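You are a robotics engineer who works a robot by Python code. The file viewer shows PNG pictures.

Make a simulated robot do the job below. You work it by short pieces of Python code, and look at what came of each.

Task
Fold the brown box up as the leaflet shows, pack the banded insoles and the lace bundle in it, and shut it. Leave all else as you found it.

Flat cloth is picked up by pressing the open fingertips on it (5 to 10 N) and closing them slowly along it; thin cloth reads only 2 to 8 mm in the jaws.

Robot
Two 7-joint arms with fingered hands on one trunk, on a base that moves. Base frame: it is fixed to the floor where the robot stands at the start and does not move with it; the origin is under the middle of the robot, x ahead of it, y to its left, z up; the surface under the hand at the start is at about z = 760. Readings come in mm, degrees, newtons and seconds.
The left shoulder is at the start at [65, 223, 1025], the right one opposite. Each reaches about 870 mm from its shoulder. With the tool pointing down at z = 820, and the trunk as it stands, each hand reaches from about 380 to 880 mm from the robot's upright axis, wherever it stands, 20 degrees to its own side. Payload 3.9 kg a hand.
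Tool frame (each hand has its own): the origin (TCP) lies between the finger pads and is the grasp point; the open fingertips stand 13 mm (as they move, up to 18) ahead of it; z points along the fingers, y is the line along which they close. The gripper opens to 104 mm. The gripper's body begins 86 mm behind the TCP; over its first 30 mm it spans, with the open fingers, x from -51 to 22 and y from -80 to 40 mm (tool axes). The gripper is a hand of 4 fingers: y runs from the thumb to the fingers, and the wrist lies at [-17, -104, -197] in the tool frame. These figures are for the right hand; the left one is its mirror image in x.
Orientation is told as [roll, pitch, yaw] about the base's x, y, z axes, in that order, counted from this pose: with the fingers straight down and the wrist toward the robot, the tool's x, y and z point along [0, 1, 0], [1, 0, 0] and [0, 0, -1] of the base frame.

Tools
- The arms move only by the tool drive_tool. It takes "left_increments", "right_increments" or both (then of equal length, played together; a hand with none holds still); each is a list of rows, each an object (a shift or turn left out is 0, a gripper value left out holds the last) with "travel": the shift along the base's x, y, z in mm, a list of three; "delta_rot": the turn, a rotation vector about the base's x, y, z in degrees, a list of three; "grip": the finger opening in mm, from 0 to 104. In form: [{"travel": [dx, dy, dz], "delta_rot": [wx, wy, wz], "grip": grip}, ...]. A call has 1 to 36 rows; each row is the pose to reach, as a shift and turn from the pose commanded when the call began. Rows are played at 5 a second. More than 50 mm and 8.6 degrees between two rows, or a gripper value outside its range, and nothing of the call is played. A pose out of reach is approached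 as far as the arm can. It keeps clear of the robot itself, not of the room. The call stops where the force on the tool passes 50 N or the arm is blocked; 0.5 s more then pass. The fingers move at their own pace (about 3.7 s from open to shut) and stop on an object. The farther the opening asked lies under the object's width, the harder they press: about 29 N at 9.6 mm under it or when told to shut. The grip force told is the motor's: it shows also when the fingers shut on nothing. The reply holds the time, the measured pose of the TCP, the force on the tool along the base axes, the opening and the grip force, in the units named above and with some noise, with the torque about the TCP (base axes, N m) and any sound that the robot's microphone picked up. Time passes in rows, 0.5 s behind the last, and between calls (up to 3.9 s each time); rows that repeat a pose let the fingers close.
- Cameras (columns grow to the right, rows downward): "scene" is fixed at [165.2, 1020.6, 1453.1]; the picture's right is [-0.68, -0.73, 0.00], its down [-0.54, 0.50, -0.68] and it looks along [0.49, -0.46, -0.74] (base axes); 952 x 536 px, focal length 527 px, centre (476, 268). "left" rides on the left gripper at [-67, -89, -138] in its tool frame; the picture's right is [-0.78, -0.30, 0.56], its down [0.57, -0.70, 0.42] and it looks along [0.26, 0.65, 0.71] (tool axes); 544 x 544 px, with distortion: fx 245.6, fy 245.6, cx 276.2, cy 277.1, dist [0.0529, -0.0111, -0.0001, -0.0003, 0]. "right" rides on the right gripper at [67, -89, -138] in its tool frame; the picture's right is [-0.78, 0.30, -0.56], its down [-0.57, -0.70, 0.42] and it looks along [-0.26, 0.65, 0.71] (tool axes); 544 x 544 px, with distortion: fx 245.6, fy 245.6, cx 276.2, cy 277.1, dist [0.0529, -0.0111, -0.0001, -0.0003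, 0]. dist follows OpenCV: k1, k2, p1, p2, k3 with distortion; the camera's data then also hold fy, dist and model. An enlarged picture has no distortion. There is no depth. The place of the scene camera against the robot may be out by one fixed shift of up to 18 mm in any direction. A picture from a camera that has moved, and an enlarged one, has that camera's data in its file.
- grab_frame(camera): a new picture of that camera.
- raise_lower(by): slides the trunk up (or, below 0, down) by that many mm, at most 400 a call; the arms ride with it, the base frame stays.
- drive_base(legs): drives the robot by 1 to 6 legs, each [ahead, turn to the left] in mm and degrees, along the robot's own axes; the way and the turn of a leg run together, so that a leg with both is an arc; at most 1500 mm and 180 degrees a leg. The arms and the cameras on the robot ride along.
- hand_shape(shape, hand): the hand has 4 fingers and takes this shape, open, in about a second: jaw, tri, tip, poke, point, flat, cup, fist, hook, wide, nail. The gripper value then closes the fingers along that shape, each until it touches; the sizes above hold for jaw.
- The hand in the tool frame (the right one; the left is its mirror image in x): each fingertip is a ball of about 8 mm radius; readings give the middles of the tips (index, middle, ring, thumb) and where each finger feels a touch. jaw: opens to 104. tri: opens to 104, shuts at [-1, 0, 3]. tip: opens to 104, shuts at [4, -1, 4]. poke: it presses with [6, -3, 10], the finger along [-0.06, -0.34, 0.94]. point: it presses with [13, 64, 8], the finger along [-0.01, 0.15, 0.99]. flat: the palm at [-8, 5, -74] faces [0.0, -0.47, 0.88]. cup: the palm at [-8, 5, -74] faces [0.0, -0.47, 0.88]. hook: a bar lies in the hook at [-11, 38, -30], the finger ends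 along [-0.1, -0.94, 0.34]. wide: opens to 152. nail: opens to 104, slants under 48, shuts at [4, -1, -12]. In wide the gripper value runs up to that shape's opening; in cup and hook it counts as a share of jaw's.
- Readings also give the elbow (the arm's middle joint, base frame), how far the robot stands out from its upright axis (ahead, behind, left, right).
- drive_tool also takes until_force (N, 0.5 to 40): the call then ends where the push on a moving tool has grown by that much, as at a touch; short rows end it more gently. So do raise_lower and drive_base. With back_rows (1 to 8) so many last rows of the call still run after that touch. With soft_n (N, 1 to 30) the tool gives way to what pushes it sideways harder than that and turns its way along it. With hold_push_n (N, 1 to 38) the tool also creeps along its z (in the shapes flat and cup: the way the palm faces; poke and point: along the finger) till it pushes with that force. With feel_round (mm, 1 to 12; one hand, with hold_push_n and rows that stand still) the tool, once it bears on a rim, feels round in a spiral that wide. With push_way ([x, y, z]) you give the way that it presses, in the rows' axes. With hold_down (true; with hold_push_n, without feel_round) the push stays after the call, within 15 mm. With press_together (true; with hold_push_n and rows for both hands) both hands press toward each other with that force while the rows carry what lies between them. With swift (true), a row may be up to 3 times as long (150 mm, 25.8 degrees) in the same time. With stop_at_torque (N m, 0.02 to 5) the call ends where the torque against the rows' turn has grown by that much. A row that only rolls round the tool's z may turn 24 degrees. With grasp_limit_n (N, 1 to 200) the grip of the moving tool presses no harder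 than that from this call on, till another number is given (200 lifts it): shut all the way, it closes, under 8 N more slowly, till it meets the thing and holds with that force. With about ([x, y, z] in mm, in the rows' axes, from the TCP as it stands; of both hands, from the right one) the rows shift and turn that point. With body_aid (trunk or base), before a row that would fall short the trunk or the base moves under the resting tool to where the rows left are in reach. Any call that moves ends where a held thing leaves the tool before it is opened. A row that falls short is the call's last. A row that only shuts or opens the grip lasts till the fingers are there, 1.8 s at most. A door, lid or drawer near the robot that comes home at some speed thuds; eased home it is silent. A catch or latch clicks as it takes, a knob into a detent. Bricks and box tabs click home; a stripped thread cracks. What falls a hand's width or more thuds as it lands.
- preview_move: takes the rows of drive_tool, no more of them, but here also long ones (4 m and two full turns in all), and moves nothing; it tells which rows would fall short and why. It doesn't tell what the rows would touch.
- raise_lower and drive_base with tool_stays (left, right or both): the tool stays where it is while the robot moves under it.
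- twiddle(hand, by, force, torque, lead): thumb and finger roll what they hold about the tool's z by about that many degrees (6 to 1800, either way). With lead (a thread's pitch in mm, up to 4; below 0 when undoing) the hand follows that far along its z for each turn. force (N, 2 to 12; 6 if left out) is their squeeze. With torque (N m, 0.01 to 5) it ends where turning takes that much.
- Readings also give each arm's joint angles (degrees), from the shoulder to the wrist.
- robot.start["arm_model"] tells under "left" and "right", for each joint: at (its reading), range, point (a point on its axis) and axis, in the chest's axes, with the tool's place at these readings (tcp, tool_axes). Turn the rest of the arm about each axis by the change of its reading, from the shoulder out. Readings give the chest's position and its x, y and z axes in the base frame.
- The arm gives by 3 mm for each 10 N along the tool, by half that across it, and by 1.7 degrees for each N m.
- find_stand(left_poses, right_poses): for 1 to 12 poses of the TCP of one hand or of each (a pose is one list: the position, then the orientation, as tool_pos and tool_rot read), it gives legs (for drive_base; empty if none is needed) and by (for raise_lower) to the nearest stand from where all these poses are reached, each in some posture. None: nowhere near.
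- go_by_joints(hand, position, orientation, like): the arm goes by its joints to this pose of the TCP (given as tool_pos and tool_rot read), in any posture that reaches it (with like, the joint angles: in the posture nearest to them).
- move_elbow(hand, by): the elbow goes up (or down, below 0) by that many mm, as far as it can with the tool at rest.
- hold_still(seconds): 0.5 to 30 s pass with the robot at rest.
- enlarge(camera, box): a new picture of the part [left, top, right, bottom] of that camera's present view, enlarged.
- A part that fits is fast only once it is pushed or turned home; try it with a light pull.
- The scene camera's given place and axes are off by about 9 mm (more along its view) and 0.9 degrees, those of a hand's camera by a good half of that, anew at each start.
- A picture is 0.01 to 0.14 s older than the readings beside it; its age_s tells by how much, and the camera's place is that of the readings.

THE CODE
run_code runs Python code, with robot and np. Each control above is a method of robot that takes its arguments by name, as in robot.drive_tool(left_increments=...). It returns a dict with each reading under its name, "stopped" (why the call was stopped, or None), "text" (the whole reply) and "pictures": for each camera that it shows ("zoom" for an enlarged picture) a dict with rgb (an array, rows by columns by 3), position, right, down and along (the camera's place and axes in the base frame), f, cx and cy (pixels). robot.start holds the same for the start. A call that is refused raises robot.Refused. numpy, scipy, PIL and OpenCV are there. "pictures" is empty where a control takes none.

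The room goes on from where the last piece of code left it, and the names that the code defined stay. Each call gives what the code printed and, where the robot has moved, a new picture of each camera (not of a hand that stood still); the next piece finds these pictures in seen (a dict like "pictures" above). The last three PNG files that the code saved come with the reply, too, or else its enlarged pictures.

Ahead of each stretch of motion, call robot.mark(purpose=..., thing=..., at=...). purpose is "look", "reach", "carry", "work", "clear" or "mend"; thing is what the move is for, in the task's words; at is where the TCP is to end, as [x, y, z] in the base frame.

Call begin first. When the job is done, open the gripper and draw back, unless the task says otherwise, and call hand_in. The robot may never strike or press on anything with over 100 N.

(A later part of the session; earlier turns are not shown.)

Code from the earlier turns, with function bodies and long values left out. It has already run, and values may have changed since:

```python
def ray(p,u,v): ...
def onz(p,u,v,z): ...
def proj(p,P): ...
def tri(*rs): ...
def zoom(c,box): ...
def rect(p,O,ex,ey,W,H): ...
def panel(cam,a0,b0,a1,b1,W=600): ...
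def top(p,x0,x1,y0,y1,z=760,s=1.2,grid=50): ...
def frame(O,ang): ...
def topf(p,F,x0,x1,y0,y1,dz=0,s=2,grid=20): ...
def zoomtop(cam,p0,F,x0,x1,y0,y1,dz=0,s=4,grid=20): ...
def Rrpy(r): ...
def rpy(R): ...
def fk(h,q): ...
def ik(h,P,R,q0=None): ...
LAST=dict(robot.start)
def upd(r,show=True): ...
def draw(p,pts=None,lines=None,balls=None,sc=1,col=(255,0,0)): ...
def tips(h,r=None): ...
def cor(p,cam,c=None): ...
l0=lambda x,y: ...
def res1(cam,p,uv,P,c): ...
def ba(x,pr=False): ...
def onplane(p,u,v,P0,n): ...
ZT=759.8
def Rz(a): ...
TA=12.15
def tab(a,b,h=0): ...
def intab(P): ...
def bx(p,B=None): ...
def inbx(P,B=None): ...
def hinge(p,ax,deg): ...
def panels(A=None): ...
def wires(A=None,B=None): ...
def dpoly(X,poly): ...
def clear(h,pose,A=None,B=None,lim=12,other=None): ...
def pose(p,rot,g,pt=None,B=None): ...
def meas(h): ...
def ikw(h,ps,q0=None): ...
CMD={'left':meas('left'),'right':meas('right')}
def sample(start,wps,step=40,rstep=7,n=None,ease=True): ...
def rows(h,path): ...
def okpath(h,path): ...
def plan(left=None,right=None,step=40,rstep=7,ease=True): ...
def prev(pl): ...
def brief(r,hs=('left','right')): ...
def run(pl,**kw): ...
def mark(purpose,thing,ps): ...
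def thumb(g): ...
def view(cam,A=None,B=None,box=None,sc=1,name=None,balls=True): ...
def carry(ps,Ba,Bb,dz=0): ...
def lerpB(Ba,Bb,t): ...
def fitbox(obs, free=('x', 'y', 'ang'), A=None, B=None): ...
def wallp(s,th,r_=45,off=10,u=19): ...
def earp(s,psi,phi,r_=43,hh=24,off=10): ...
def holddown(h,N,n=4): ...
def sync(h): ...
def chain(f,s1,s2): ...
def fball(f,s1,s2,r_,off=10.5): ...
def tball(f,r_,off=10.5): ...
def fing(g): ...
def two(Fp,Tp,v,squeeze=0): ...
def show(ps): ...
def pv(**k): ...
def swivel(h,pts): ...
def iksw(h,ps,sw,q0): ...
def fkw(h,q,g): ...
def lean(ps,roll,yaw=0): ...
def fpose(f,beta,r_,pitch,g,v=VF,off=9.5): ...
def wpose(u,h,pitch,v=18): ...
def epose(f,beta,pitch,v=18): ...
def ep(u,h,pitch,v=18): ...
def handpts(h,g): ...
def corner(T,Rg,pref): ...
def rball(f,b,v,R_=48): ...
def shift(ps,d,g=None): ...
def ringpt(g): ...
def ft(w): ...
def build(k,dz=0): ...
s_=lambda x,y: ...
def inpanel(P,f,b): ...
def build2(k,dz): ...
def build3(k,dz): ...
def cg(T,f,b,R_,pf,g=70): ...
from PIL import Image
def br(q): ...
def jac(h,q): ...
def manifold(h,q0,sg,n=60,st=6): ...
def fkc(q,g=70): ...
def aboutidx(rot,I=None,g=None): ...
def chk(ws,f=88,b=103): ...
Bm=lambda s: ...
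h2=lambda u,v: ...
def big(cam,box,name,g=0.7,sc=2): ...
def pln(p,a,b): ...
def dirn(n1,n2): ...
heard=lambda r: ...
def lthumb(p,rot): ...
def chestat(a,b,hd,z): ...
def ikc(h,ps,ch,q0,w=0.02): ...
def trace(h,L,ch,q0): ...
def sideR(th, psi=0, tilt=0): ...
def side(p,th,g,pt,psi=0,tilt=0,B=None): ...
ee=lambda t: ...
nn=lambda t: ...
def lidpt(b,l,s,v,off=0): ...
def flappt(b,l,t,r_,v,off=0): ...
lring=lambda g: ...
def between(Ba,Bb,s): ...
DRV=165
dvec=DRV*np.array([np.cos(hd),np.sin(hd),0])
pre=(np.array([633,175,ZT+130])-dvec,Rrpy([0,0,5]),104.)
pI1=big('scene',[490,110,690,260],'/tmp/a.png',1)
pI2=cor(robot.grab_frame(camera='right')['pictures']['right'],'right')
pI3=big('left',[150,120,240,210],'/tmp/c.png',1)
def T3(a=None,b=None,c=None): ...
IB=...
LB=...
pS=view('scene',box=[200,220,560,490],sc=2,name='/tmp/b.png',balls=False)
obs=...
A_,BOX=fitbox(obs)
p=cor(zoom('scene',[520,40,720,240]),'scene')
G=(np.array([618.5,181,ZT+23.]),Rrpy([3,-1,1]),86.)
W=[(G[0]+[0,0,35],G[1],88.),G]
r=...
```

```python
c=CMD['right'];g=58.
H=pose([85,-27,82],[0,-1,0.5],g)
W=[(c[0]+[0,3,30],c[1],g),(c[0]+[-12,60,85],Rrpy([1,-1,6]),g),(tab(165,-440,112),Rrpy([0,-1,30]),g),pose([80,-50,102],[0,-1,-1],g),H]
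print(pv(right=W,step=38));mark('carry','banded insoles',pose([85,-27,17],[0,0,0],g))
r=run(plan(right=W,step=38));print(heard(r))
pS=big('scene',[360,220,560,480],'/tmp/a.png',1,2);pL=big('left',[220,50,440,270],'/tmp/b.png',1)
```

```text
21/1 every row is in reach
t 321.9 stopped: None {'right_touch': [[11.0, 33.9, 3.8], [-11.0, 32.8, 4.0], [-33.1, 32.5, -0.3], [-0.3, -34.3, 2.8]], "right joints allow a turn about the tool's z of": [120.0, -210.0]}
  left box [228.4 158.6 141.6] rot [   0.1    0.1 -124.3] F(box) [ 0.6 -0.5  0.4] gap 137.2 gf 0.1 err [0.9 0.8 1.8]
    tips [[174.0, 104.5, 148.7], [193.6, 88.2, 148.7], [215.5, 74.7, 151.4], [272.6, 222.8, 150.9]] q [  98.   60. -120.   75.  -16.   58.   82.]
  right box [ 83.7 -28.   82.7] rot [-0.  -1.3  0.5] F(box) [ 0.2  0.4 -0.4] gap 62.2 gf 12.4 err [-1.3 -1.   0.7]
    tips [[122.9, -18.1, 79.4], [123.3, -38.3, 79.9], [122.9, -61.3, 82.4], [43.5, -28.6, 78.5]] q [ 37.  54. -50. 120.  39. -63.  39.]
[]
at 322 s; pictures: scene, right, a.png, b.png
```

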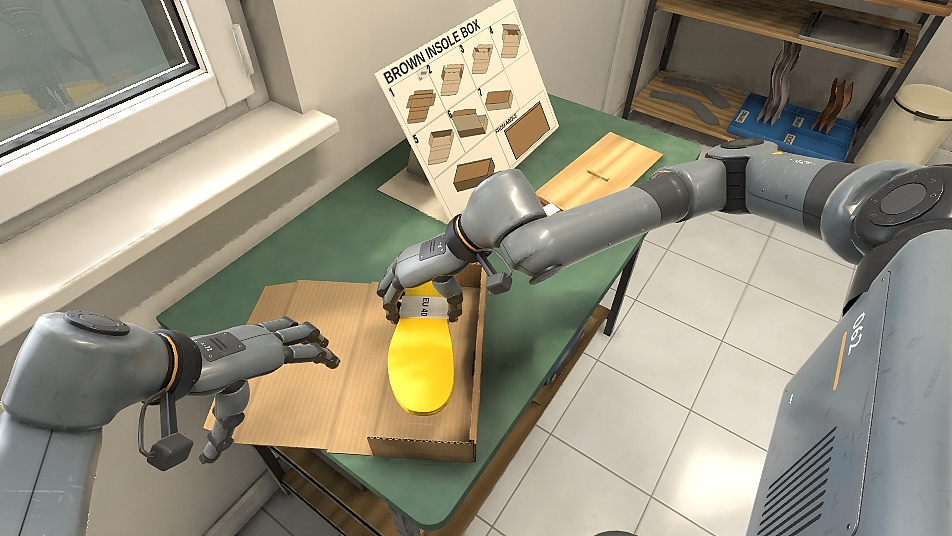

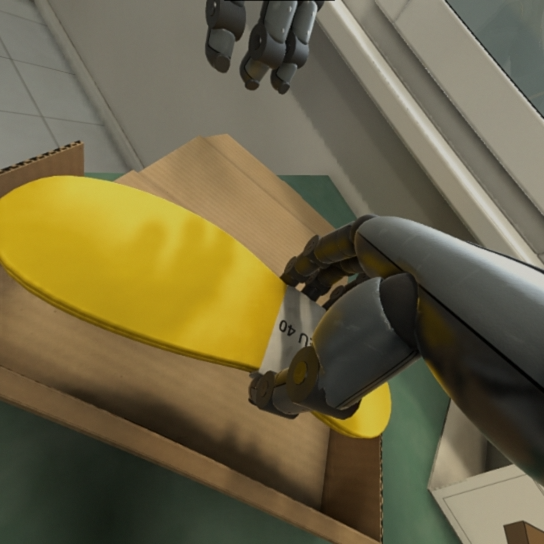

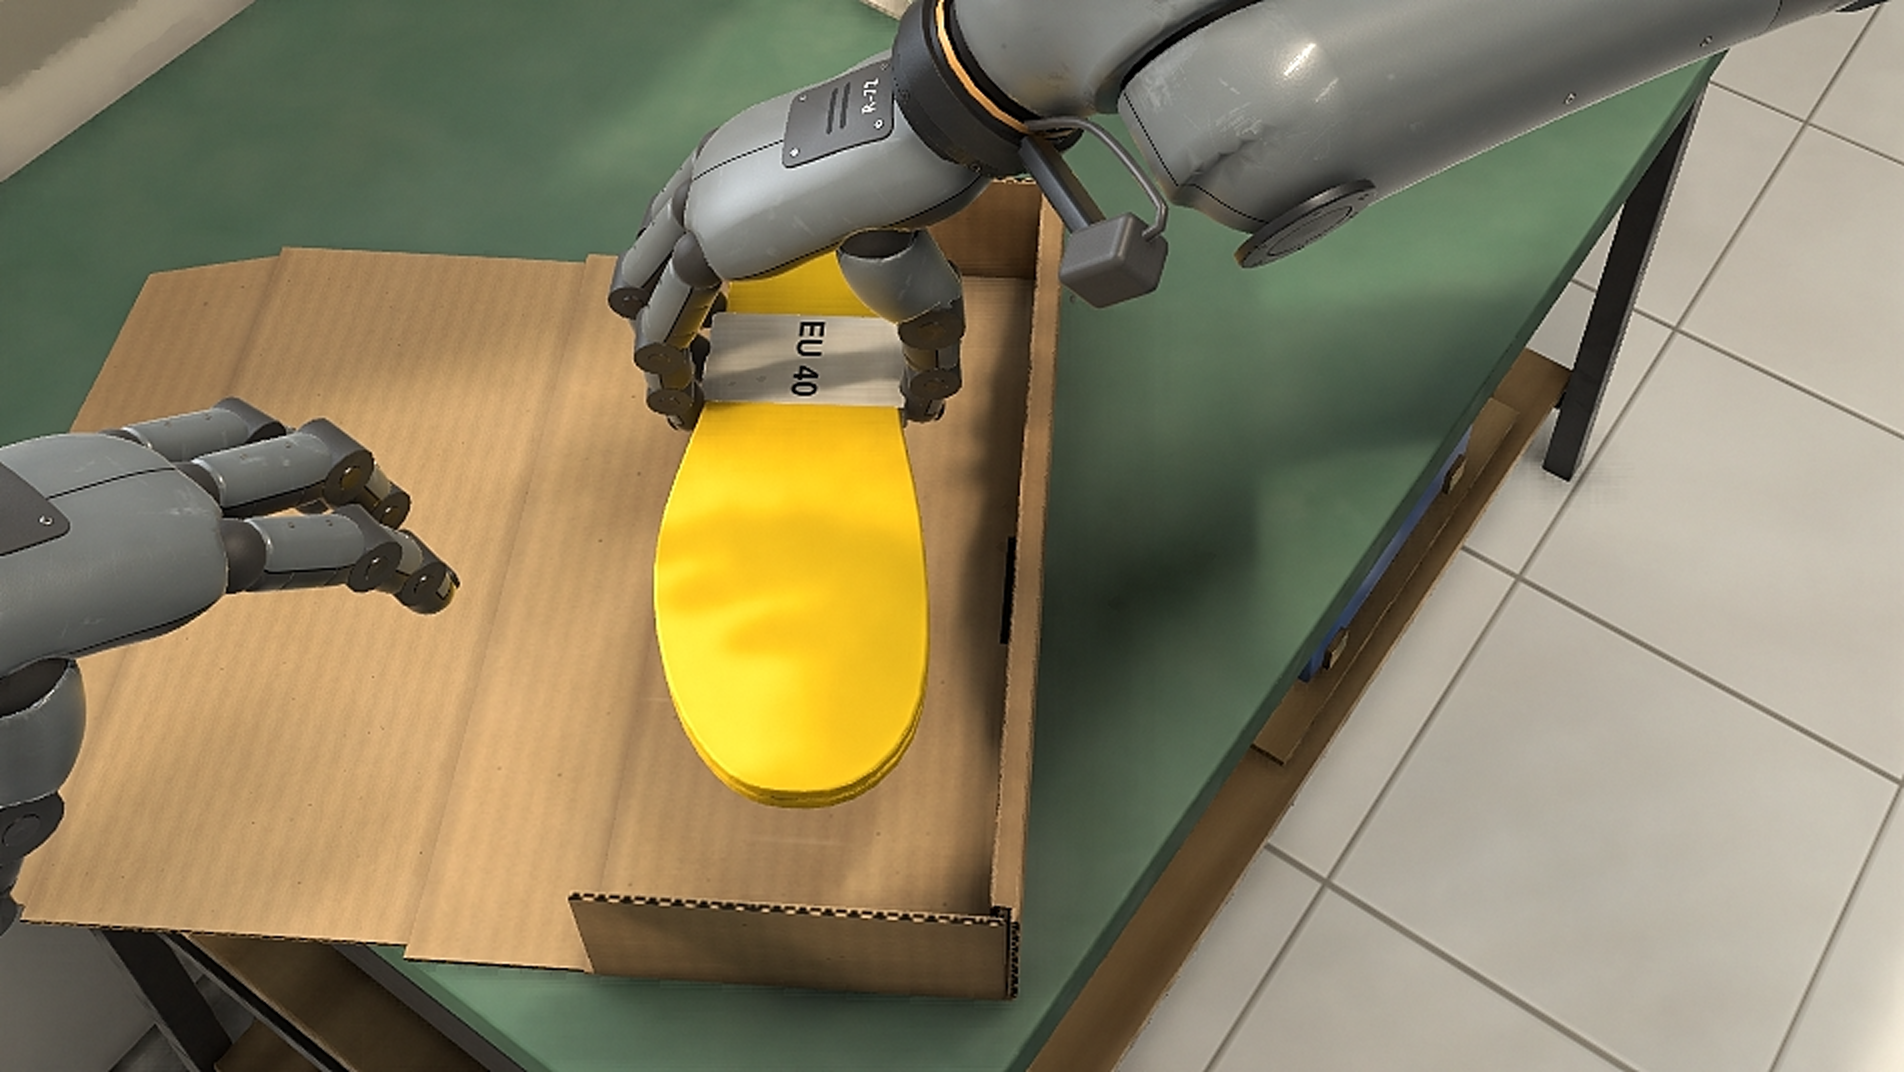

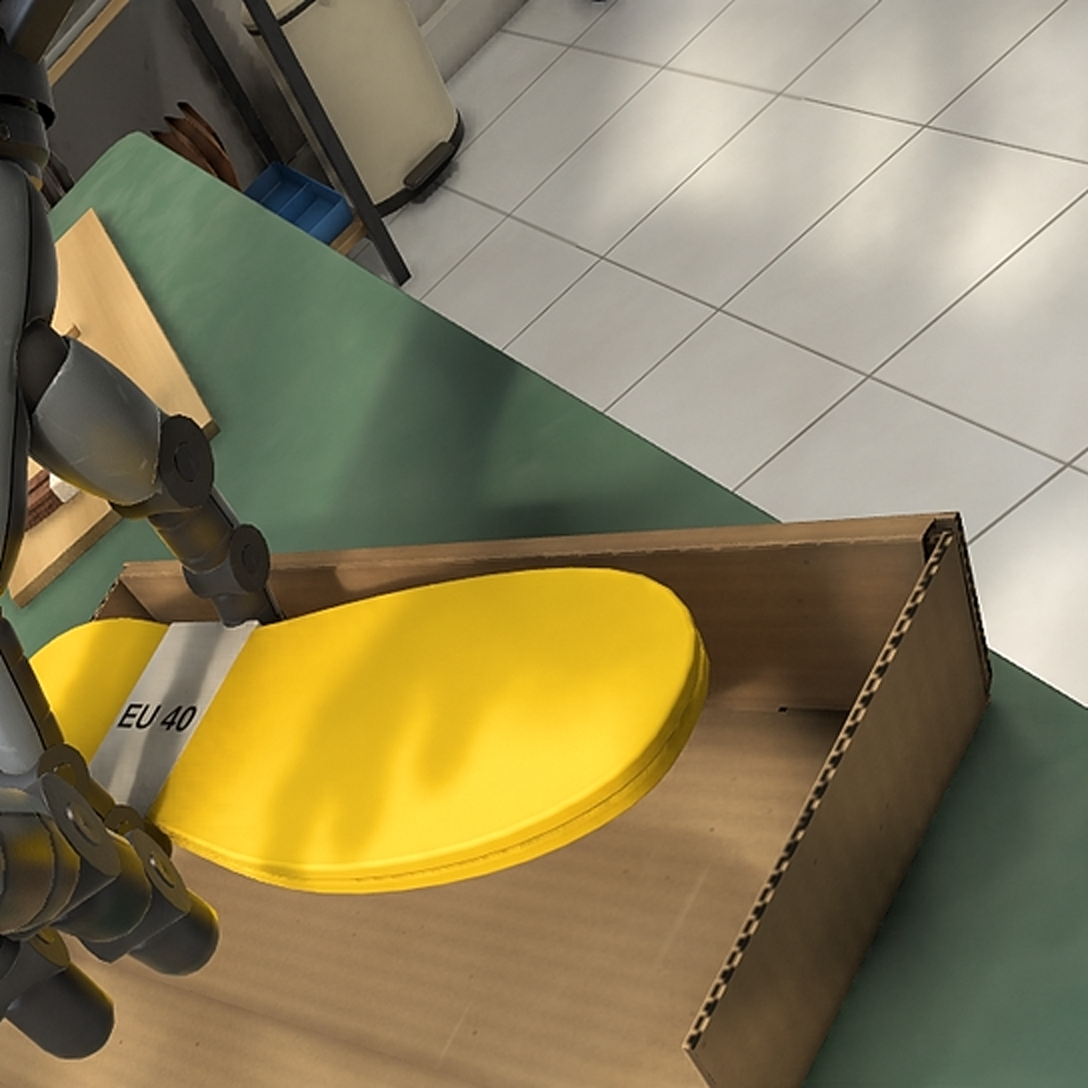

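```python
O=np.array([inbx(onz(pS,*h2(*q),ZT+84)) for q in((803,790),(655,590),(927,640),(704,402),(902,407))]);print(O)
dv=-(O[0,1]-128.5);du=131-O[1,0];print(du,dv)
if abs(dv)<12 and abs(du)<8:
    P1=shift(H,[du,dv,-52]);P2=shift(H,[du,dv,-69]);mark('carry','banded insoles',P2)
    r=run(plan(right=[P1],step=16));r=run(plan(right=[P2],step=4,ease=False),until_force=3)
pS=big('scene',[360,220,560,480],'/tmp/a.png',1,1.5)
```

```text
[[ 65.6 127.4  84. ]
 [122.1  60.6  84. ]
 [ 32.8  73.4  84. ]
 [118.3 -15.9  84. ]
 [ 49.6 -18.3  84. ]]
8.895770818046472 1.0672795324858129
at 322 s; pictures: a.png
```

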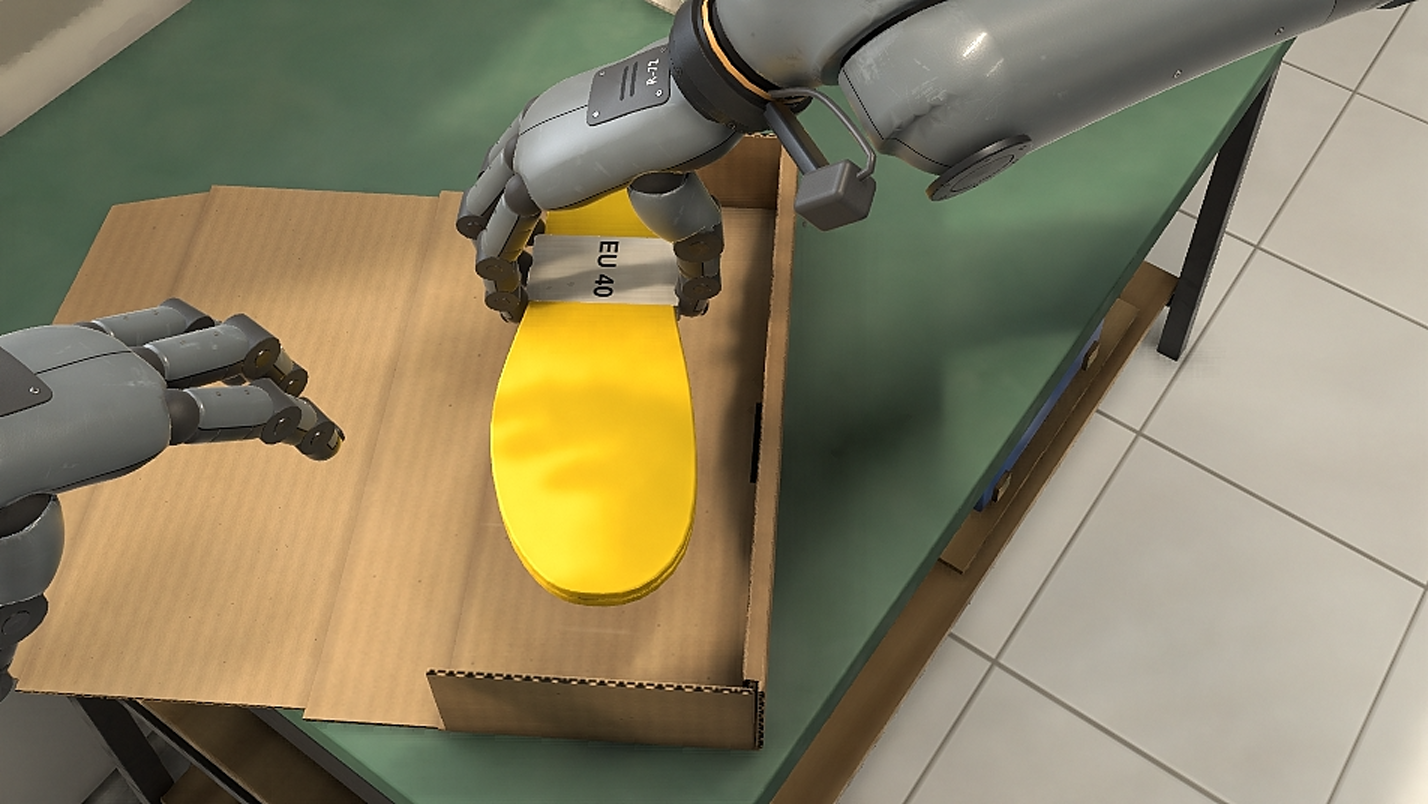

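```python
P1=lean(shift(H,[7,1,-52]),0,-1);P2=shift(P1,[0,0,-17]);mark('carry','banded insoles',P2)
r=run(plan(right=[P1],step=16));r=run(plan(right=[P2],step=4,ease=False),until_force=3)
c=CMD['right']
if inbx(meas('right')[0])[2]<20:
    mark('clear','banded insoles',shift(c,[0,0,90]));r=run({'right':[shift(c,[0,0,1],82.)]});print(heard(r))
pS=big('scene',[360,220,560,480],'/tmp/a.png',1,1.5)
```

```text
t 323.4 stopped: None {'right_touch': [[11.0, 34.1, 4.0], [-10.9, 32.8, 3.9], [-33.2, 33.3, -0.2], [-0.8, -34.4, 2.2]], "right joints allow a turn about the tool's z of": [100.0, -200.0]}
  left box [228.6 158.6 141.5] rot [   0.1    0.1 -124.3] F(box) [ 1.1 -0.4 -0.8] gap 137.2 gf 0.1 err [1.  0.8 1.7]
    tips [[174.2, 104.5, 148.6], [193.8, 88.2, 148.6], [215.7, 74.7, 151.3], [272.7, 222.8, 150.8]] q [  98.   60. -120.   75.  -16.   58.   82.]
  right box [ 90.2 -26.3  29.6] rot [ 0.1 -1.2 -0.4] F(box) [ 0.3  0.2 -0.6] gap 62.2 gf 12.0 err [-1.8 -0.3 -0.4]
    tips [[129.6, -17.0, 26.2], [129.6, -37.2, 26.7], [128.9, -60.2, 29.2], [50.0, -26.3, 25.5]] q [ 34.  50. -54. 114.  33. -59.  40.]
t 325.1 stopped: stopped in row 5 (right hand): the force on the tool changed by as much as was asked; the commanded pose now lies on the row's line, as far along as the tool got {'right_touch': [[11.1, 33.6, 4.3], [-10.4, 33.3, 3.0], [-33.1, 33.3, -0.4], [0.2, -35.4, 4.0]], "right joints allow a turn about the tool's z of": [90.0, -200.0], 'stopped in row 5 (right hand)': "the force on the tool changed by as much as was asked; the commanded pose now lies on the row's line, as far along as the tool got"}
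  left box [228.3 158.6 141.5] rot [   0.1    0.1 -124.3] F(box) [ 0.1  0.8 -0.5] gap 137.2 gf 0.1 err [0.8 0.9 1.7]
    tips [[174.0, 104.6, 148.6], [193.6, 88.3, 148.6], [215.5, 74.7, 151.3], [272.5, 222.9, 150.8]] q [  98.   60. -120.   75.  -16.   58.   82.]
  right box [ 91.7 -28.4  17.7] rot [ 0.1 -1.1 -0.4] F(box) [ 0. -1.  0.] gap 62.2 gf 12.8 err [0. 0. 0.]
    tips [[131.1, -19.1, 14.3], [131.2, -39.3, 15.4], [130.4, -62.3, 17.2], [51.5, -28.4, 13.6]] q [ 34.  49. -55. 112.  32. -58.  40.]
t 325.8 stopped: None {'right_touch': [None, None, None, [0.0, -33.2, 3.4]], "right joints allow a turn about the tool's z of": [90.0, -200.0]}
  left box [228.6 158.6 141.5] rot [   0.1    0.1 -124.3] F(box) [ 0.8 -1.   0.1] gap 137.2 gf 0.0 err [1.  0.8 1.7]
    tips [[174.2, 104.5, 148.6], [193.8, 88.2, 148.6], [215.7, 74.7, 151.3], [272.7, 222.8, 150.8]] q [  98.   60. -120.   75.  -16.   58.   82.]
  right box [ 91.3 -27.2  17. ] rot [ 0.1 -1.2 -0.4] F(box) [ 1.3 -0.2 -1.3] gap 66.1 gf 0.1 err [-0.4  1.2 -1.7]
    tips [[132.2, -16.7, 13.7], [131.5, -38.0, 13.5], [131.3, -60.1, 16.3], [48.3, -27.2, 13.4]] q [ 34.  49. -54. 112.  32. -58.  40.]
[]
at 326 s; pictures: scene, right, a.png
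```

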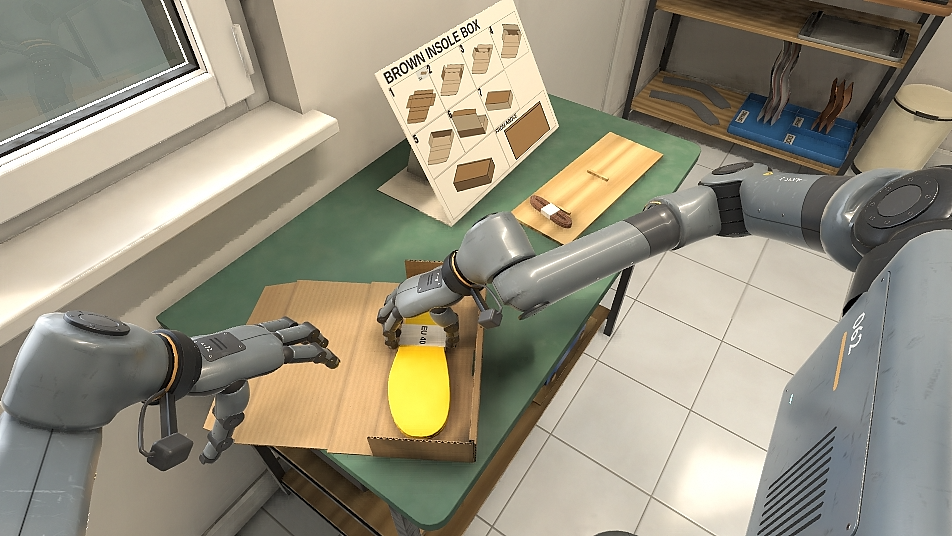

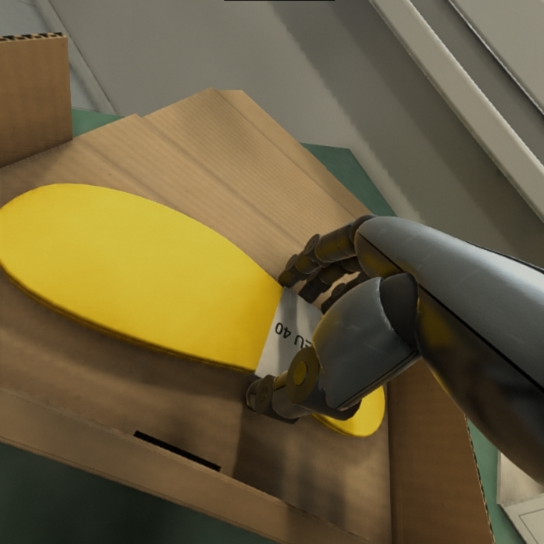

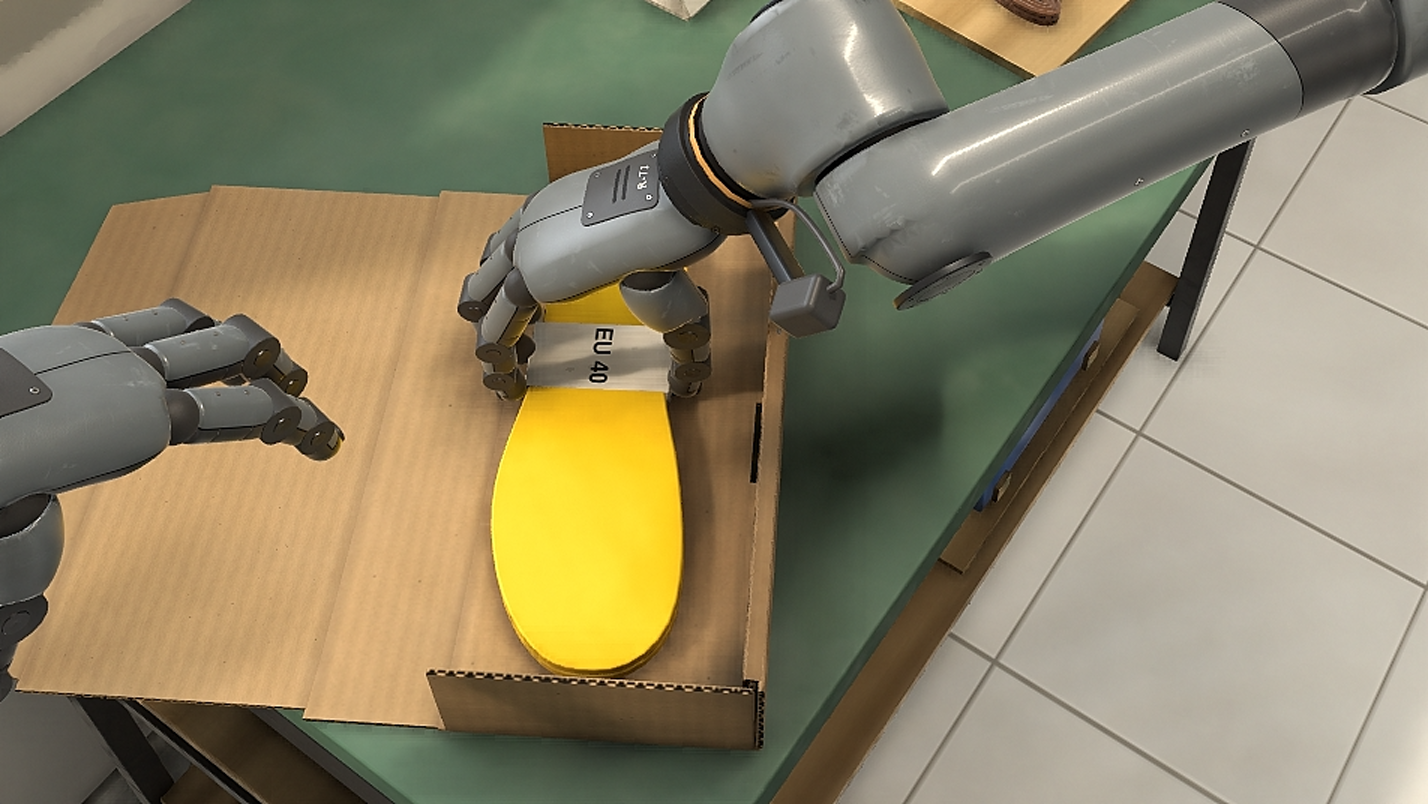

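```python
c=CMD['right'];LC=LB.mean(0);la=Rz(-3.8)@[1,0,0]
GL=(np.r_[(LC+34.5*la)[:2],ZT+22.3],Rrpy([0,-1,86]),42.)
W=[shift(c,[0,0,22],82.),shift(c,[0,-8,75],80.),(np.array([620,480,ZT+108.]),Rrpy([0,-1,68]),58.),(GL[0]+[0,8,62],GL[1],44.),(GL[0]+[0,0,16],GL[1],42.)]
print(pv(right=W,step=38));mark('reach','lace bundle',GL)
r=run(plan(right=W,step=38));sync('right');print(heard(r),tips('right')-[0,0,ZT])
p=cor(robot.grab_frame(camera='right')['pictures']['right'],'right');pR=p
Image.fromarray(draw(cor(zoom('right',[150,200,400,450]),'right'),lines=[LB[[0,1,2,3,0]]],balls=tips('right')-[0,0,16],sc=2)).save('/tmp/a.png')
p=cor(zoom('scene',[490,150,600,250]),'scene');Image.fromarray(draw(p,lines=[LB[[0,1,2,3,0]]],balls=tips('right')-[0,0,16],sc=1.5)).save('/tmp/b.png')
```

```text
17/1 every row is in reach
t 330.0 stopped: None {"right joints allow a turn about the tool's z of": [230.0, -30.0]}
  left box [228.6 158.7 141.6] rot [   0.1    0.1 -124.3] F(box) [-0.5 -0.5 -0.2] gap 137.2 gf 0.1 err [1.  0.9 1.8]
    tips [[174.2, 104.6, 148.7], [193.8, 88.3, 148.7], [215.7, 74.8, 151.4], [272.7, 223.0, 150.9]] q [  98.   60. -120.   75.  -16.   58.   82.]
  right box [ -93.4 -366.3   36.3] rot [ 0.1 -1.3 42.4] F(box) [ 0.3 -0.3  0.4] gap 42.3 gf 0.0 err [-0.2  1.7 -2. ]
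    tips [[-77.7, -340.3, 33.4], [-64.9, -355.1, 33.5], [-49.5, -369.6, 35.5], [-114.8, -385.3, 32.6]] q [ 34.  66. -26.  62. 109. -81. -81.]
[] [[629.  411.6  33.4]
 [648.5 409.7  33.5]
 [669.7 409.8  35.5]
 [633.1 353.5  32.6]]
at 330 s; pictures: scene, right, a.png, b.png
```

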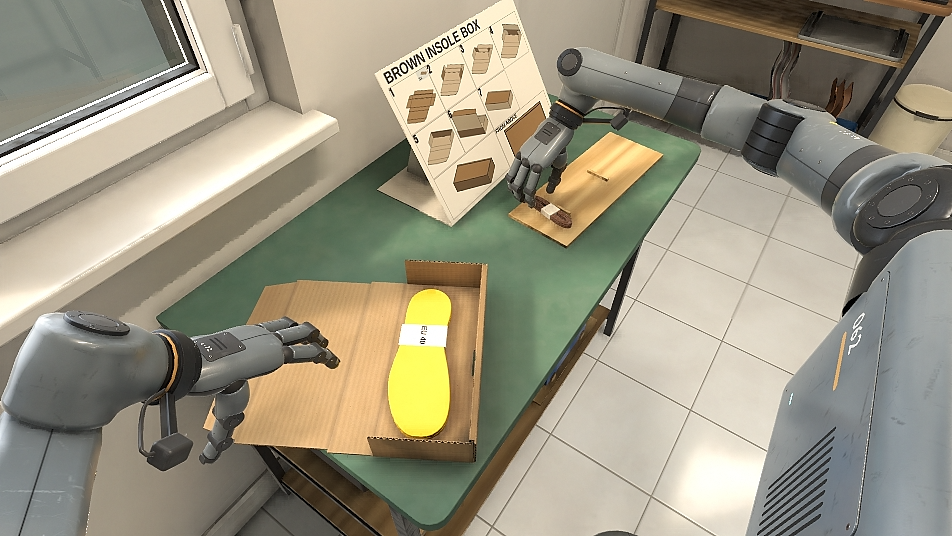

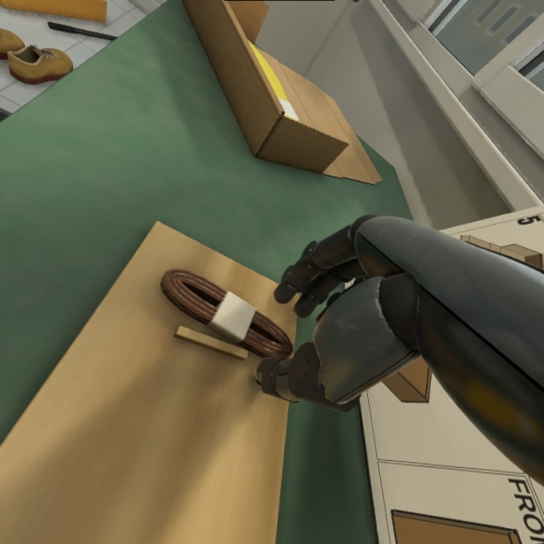

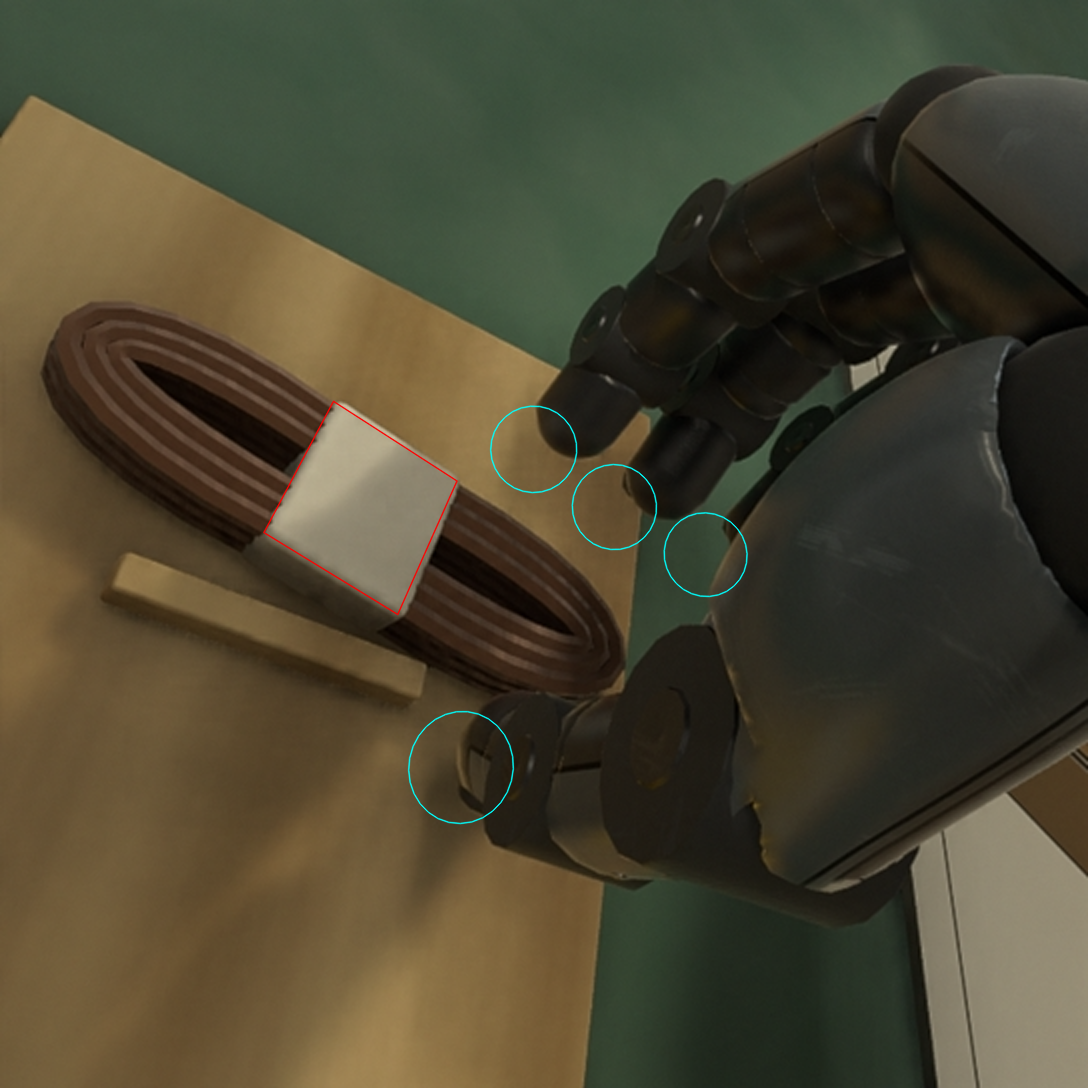

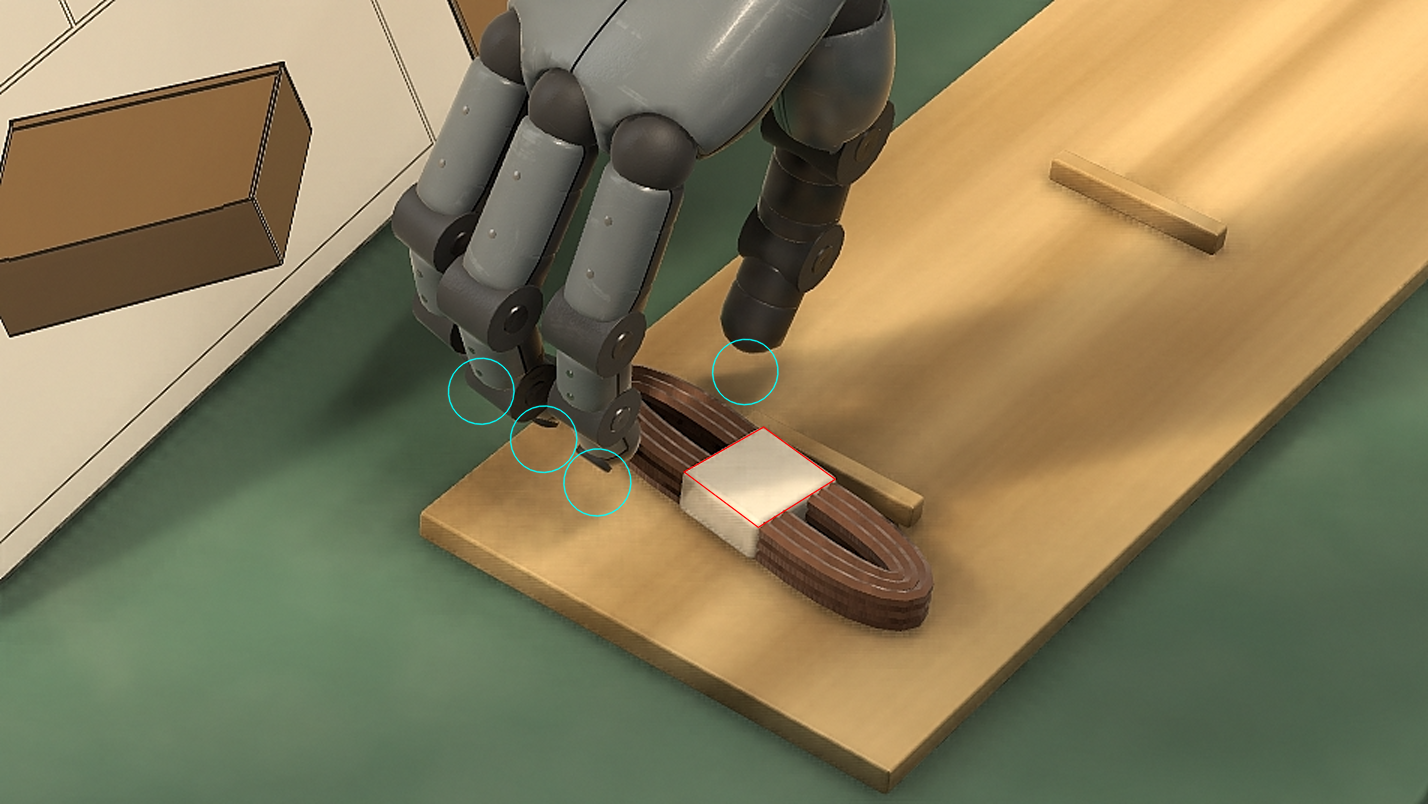

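```python
c=CMD['right'];w=(c[0]+[0.5,-1.5,-18],c[1],38.)
r=run(plan(right=[w],step=4,ease=False),until_force=2.5);print(tips('right')-[0,0,ZT])
c=CMD['right'];r=run({'right':[(c[0],c[1],10.)]},grasp_limit_n=14);print(tips('right')-[0,0,ZT])
big('right',[150,200,400,450],'/tmp/a.png');big('scene',[490,150,600,250],'/tmp/b.png',1,1.5);
```

```text
t 331.8 stopped: stopped in row 5 (right hand): the force on the tool changed by as much as was asked; the commanded pose now lies on the row's line, as far along as the tool got {'right_touch': [None, None, None, [4.5, -31.6, 12.9]], "right joints allow a turn about the tool's z of": [250.0, -30.0], 'stopped in row 5 (right hand)': "the force on the tool changed by as much as was asked; the commanded pose now lies on the row's line, as far along as the tool got"}
  left box [228.4 158.7 141.5] rot [   0.1    0.1 -124.3] F(box) [ 0.8 -0.3 -0.1] gap 137.2 gf 0.1 err [0.9 0.9 1.7]
    tips [[174.0, 104.6, 148.6], [193.6, 88.3, 148.6], [215.5, 74.8, 151.3], [272.6, 223.0, 150.8]] q [  98.   60. -120.   75.  -16.   58.   82.]
  right box [ -93.4 -366.4   20.8] rot [ 0.  -1.2 42.5] F(box) [-0.   0.6  0.4] gap 38.8 gf 0.0 err [0. 0. 0.]
    tips [[-79.7, -341.8, 18.0], [-66.2, -356.6, 17.2], [-51.2, -371.0, 20.4], [-114.3, -385.0, 17.0]] q [ 34.  65. -28.  61. 109. -80. -82.]
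[[628.7 409.1  18. ]
 [648.6 407.7  17.2]
 [669.5 407.6  20.4]
 [633.3 354.   17. ]]
t 333.1 stopped: None {'left_mean force': [0.14, 0.1, -0.16], 'right_mean force': [0.05, 0.04, 0.73], 'right_touch': [[7.9, 15.3, 3.8], [-10.6, 13.7, 4.0], None, [-0.1, -15.8, 2.2]], "right joints allow a turn about the tool's z of": [250.0, -30.0]}
  left box [228.6 158.6 141.6] rot [   0.1    0.1 -124.3] F(box) [0.2 0.2 0.8] gap 137.2 gf 0.1 err [1.  0.8 1.8]
    tips [[174.2, 104.5, 148.7], [193.8, 88.2, 148.7], [215.7, 74.7, 151.4], [272.7, 222.8, 150.9]] q [  98.   60. -120.   75.  -16.   58.   82.]
  right box [ -93.8 -366.6   20.7] rot [ 0.  -1.2 42.5] F(box) [ 0.6 -0.6 -0.8] gap 24.4 gf 14.1 err [-0.5 -0.2 -0.1]
    tips [[-85.3, -345.9, 17.5], [-72.3, -362.5, 17.5], [-62.1, -380.9, 20.3], [-109.2, -380.6, 17.7]] q [ 34.  65. -28.  61. 109. -80. -82.]
[[627.4 402.3  17.5]
 [648.3 399.2  17.5]
 [668.3 393.   20.3]
 [634.  360.7  17.7]]
at 333 s; pictures: scene, right, a.png, b.png
```

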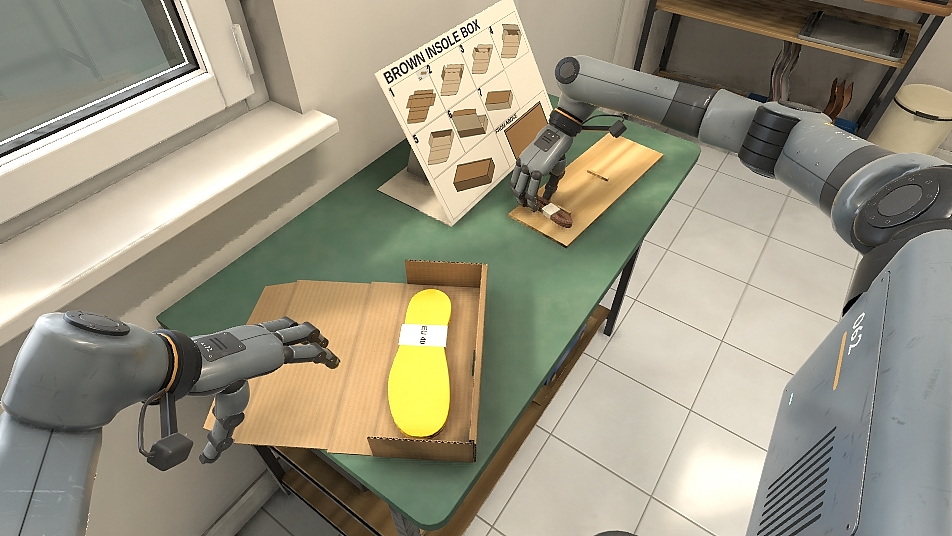

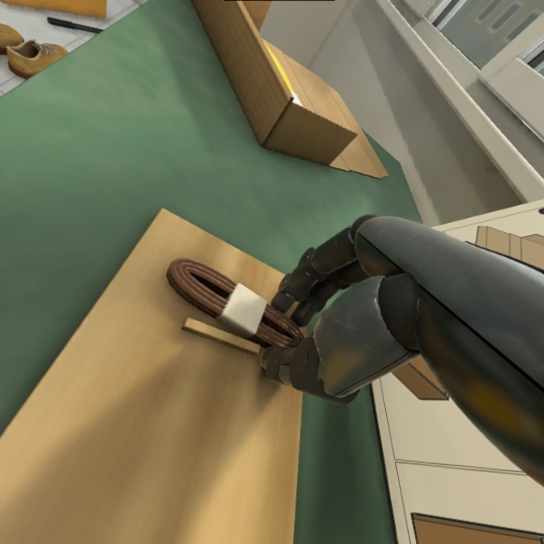

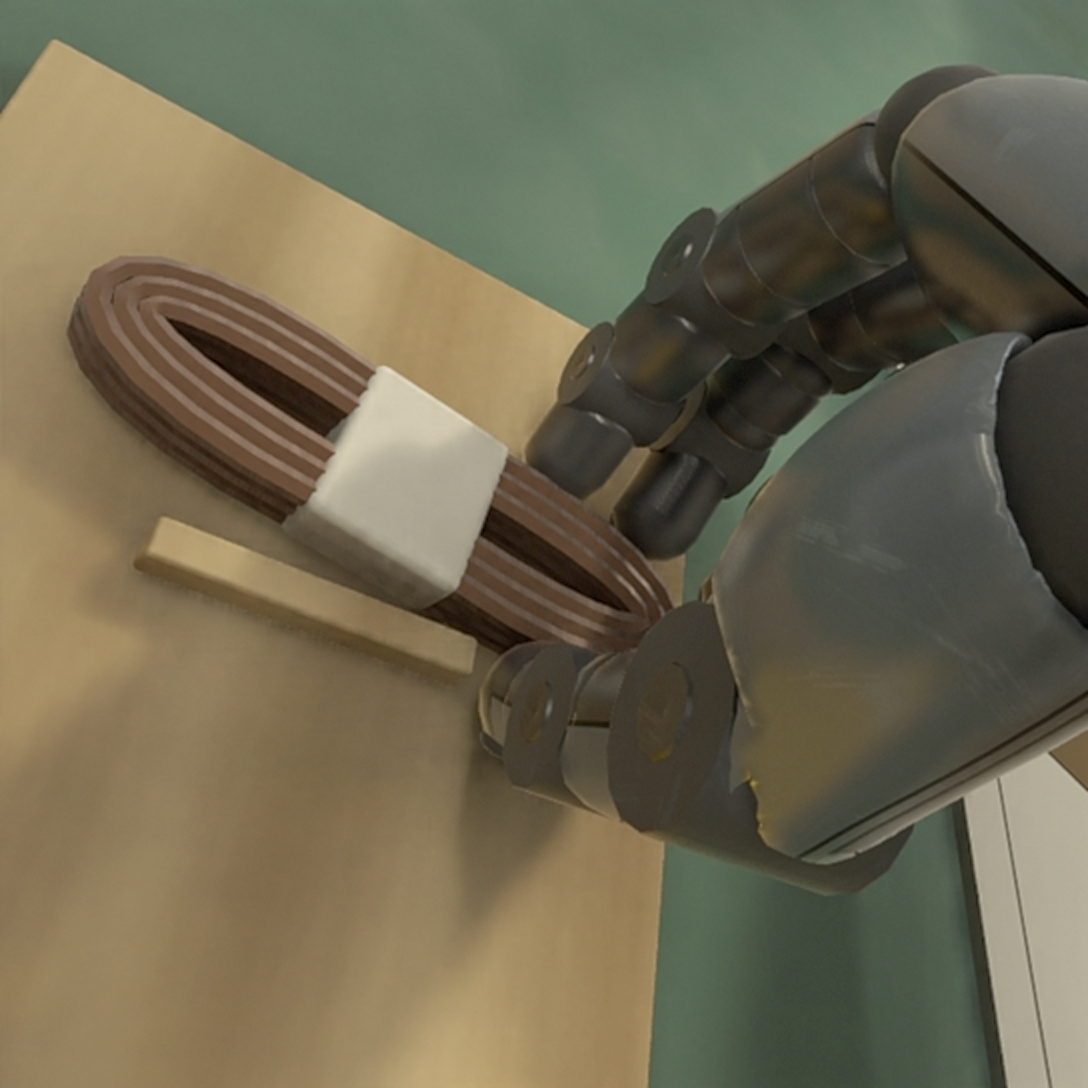

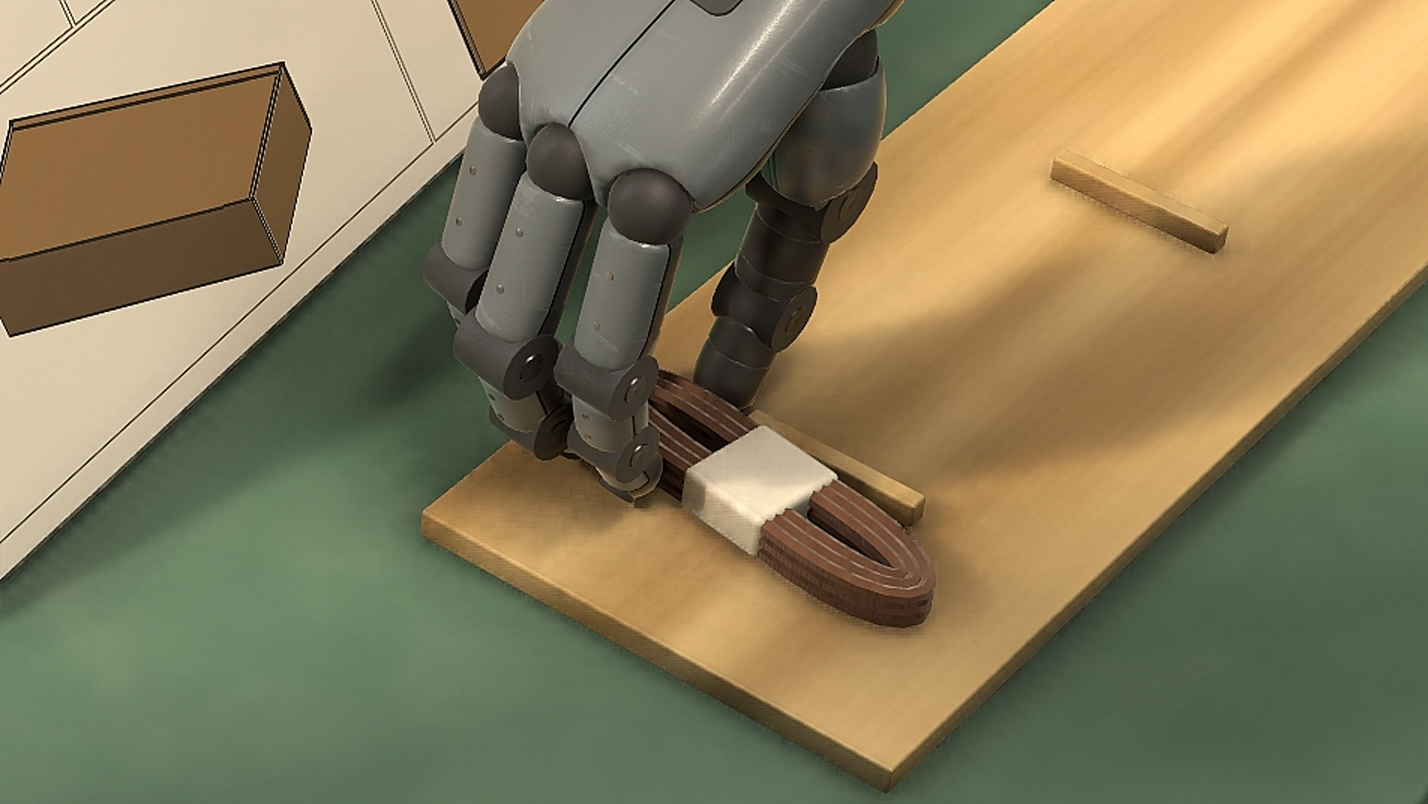

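```python
c=CMD['right'];g=10.
H=pose([90,20,42],[0,-1,0],g)
W=[(c[0]+[0,0,28],c[1],g),(c[0]+[-8,45,85],Rrpy([0,-1,79]),g),pose([70,-120,108],[0,-1,12],g),pose([89,8,88],[0,-1,1],g),H]
print(pv(right=W,step=30));mark('carry','lace bundle',shift(H,[0,0,-16]))
r=run(plan(right=W,step=30));print(heard(r))
if not r['stopped']:
    r=run(plan(right=[shift(H,[0,0,-20])],step=4,ease=False),until_force=2.5)
pS=big('scene',[360,220,560,480],'/tmp/a.png',1,1.5)
```

```text
22/1 every row is in reach
t 337.9 stopped: None {'right_touch': [[8.3, 14.0, 4.1], [-10.1, 14.7, 3.9], None, [-0.5, -15.7, 2.8]], "right joints allow a turn about the tool's z of": [120.0, -210.0]}
  left box [228.4 158.6 141.6] rot [   0.1    0.1 -124.3] F(box) [ 0.2  1.1 -1. ] gap 137.2 gf 0.0 err [0.9 0.8 1.8]
    tips [[174.0, 104.5, 148.7], [193.6, 88.2, 148.7], [215.5, 74.7, 151.4], [272.6, 222.8, 150.9]] q [  98.   60. -120.   75.  -16.   58.   82.]
  right box [90.5 20.5 43.1] rot [-0.1 -1.  -0. ] F(box) [-0.7 -0.  -0.3] gap 23.8 gf 13.5 err [0.5 0.5 1.1]
    tips [[110.7, 30.0, 39.8], [109.1, 9.0, 39.8], [104.2, -11.4, 42.7], [70.4, 20.6, 41.0]] q [ 36.  46. -57. 117.  29. -64.  45.]
[]
t 339.6 stopped: stopped in row 6 (right hand): the force on the tool changed by as much as was asked; the commanded pose now lies on the row's line, as far along as the tool got {'right_touch': [[8.0, 14.6, 4.4], [-10.3, 13.6, 3.8], None, [0.8, -14.6, 2.1]], "right joints allow a turn about the tool's z of": [80.0, -180.0], 'stopped in row 6 (right hand)': "the force on the tool changed by as much as was asked; the commanded pose now lies on the row's line, as far along as the tool got"}
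  left box [228.3 158.7 141.6] rot [   0.1    0.1 -124.3] F(box) [ 0.3 -0.4  0. ] gap 137.2 gf 0.0 err [0.8 0.9 1.8]
    tips [[173.9, 104.6, 148.7], [193.5, 88.3, 148.7], [215.4, 74.8, 151.4], [272.4, 223.0, 150.9]] q [  98.   60. -120.   75.  -16.   58.   82.]
  right box [88.9 20.8 28.6] rot [-0.1 -1.  -0. ] F(box) [-0.9 -0.1  0.1] gap 23.8 gf 13.7 err [0. 0. 0.]
    tips [[109.2, 30.2, 25.3], [107.6, 9.2, 25.3], [102.7, -11.2, 28.2], [68.8, 20.9, 26.5]] q [ 36.  46. -58. 116.  28. -63.  45.]
at 340 s; pictures: scene, right, a.png
```

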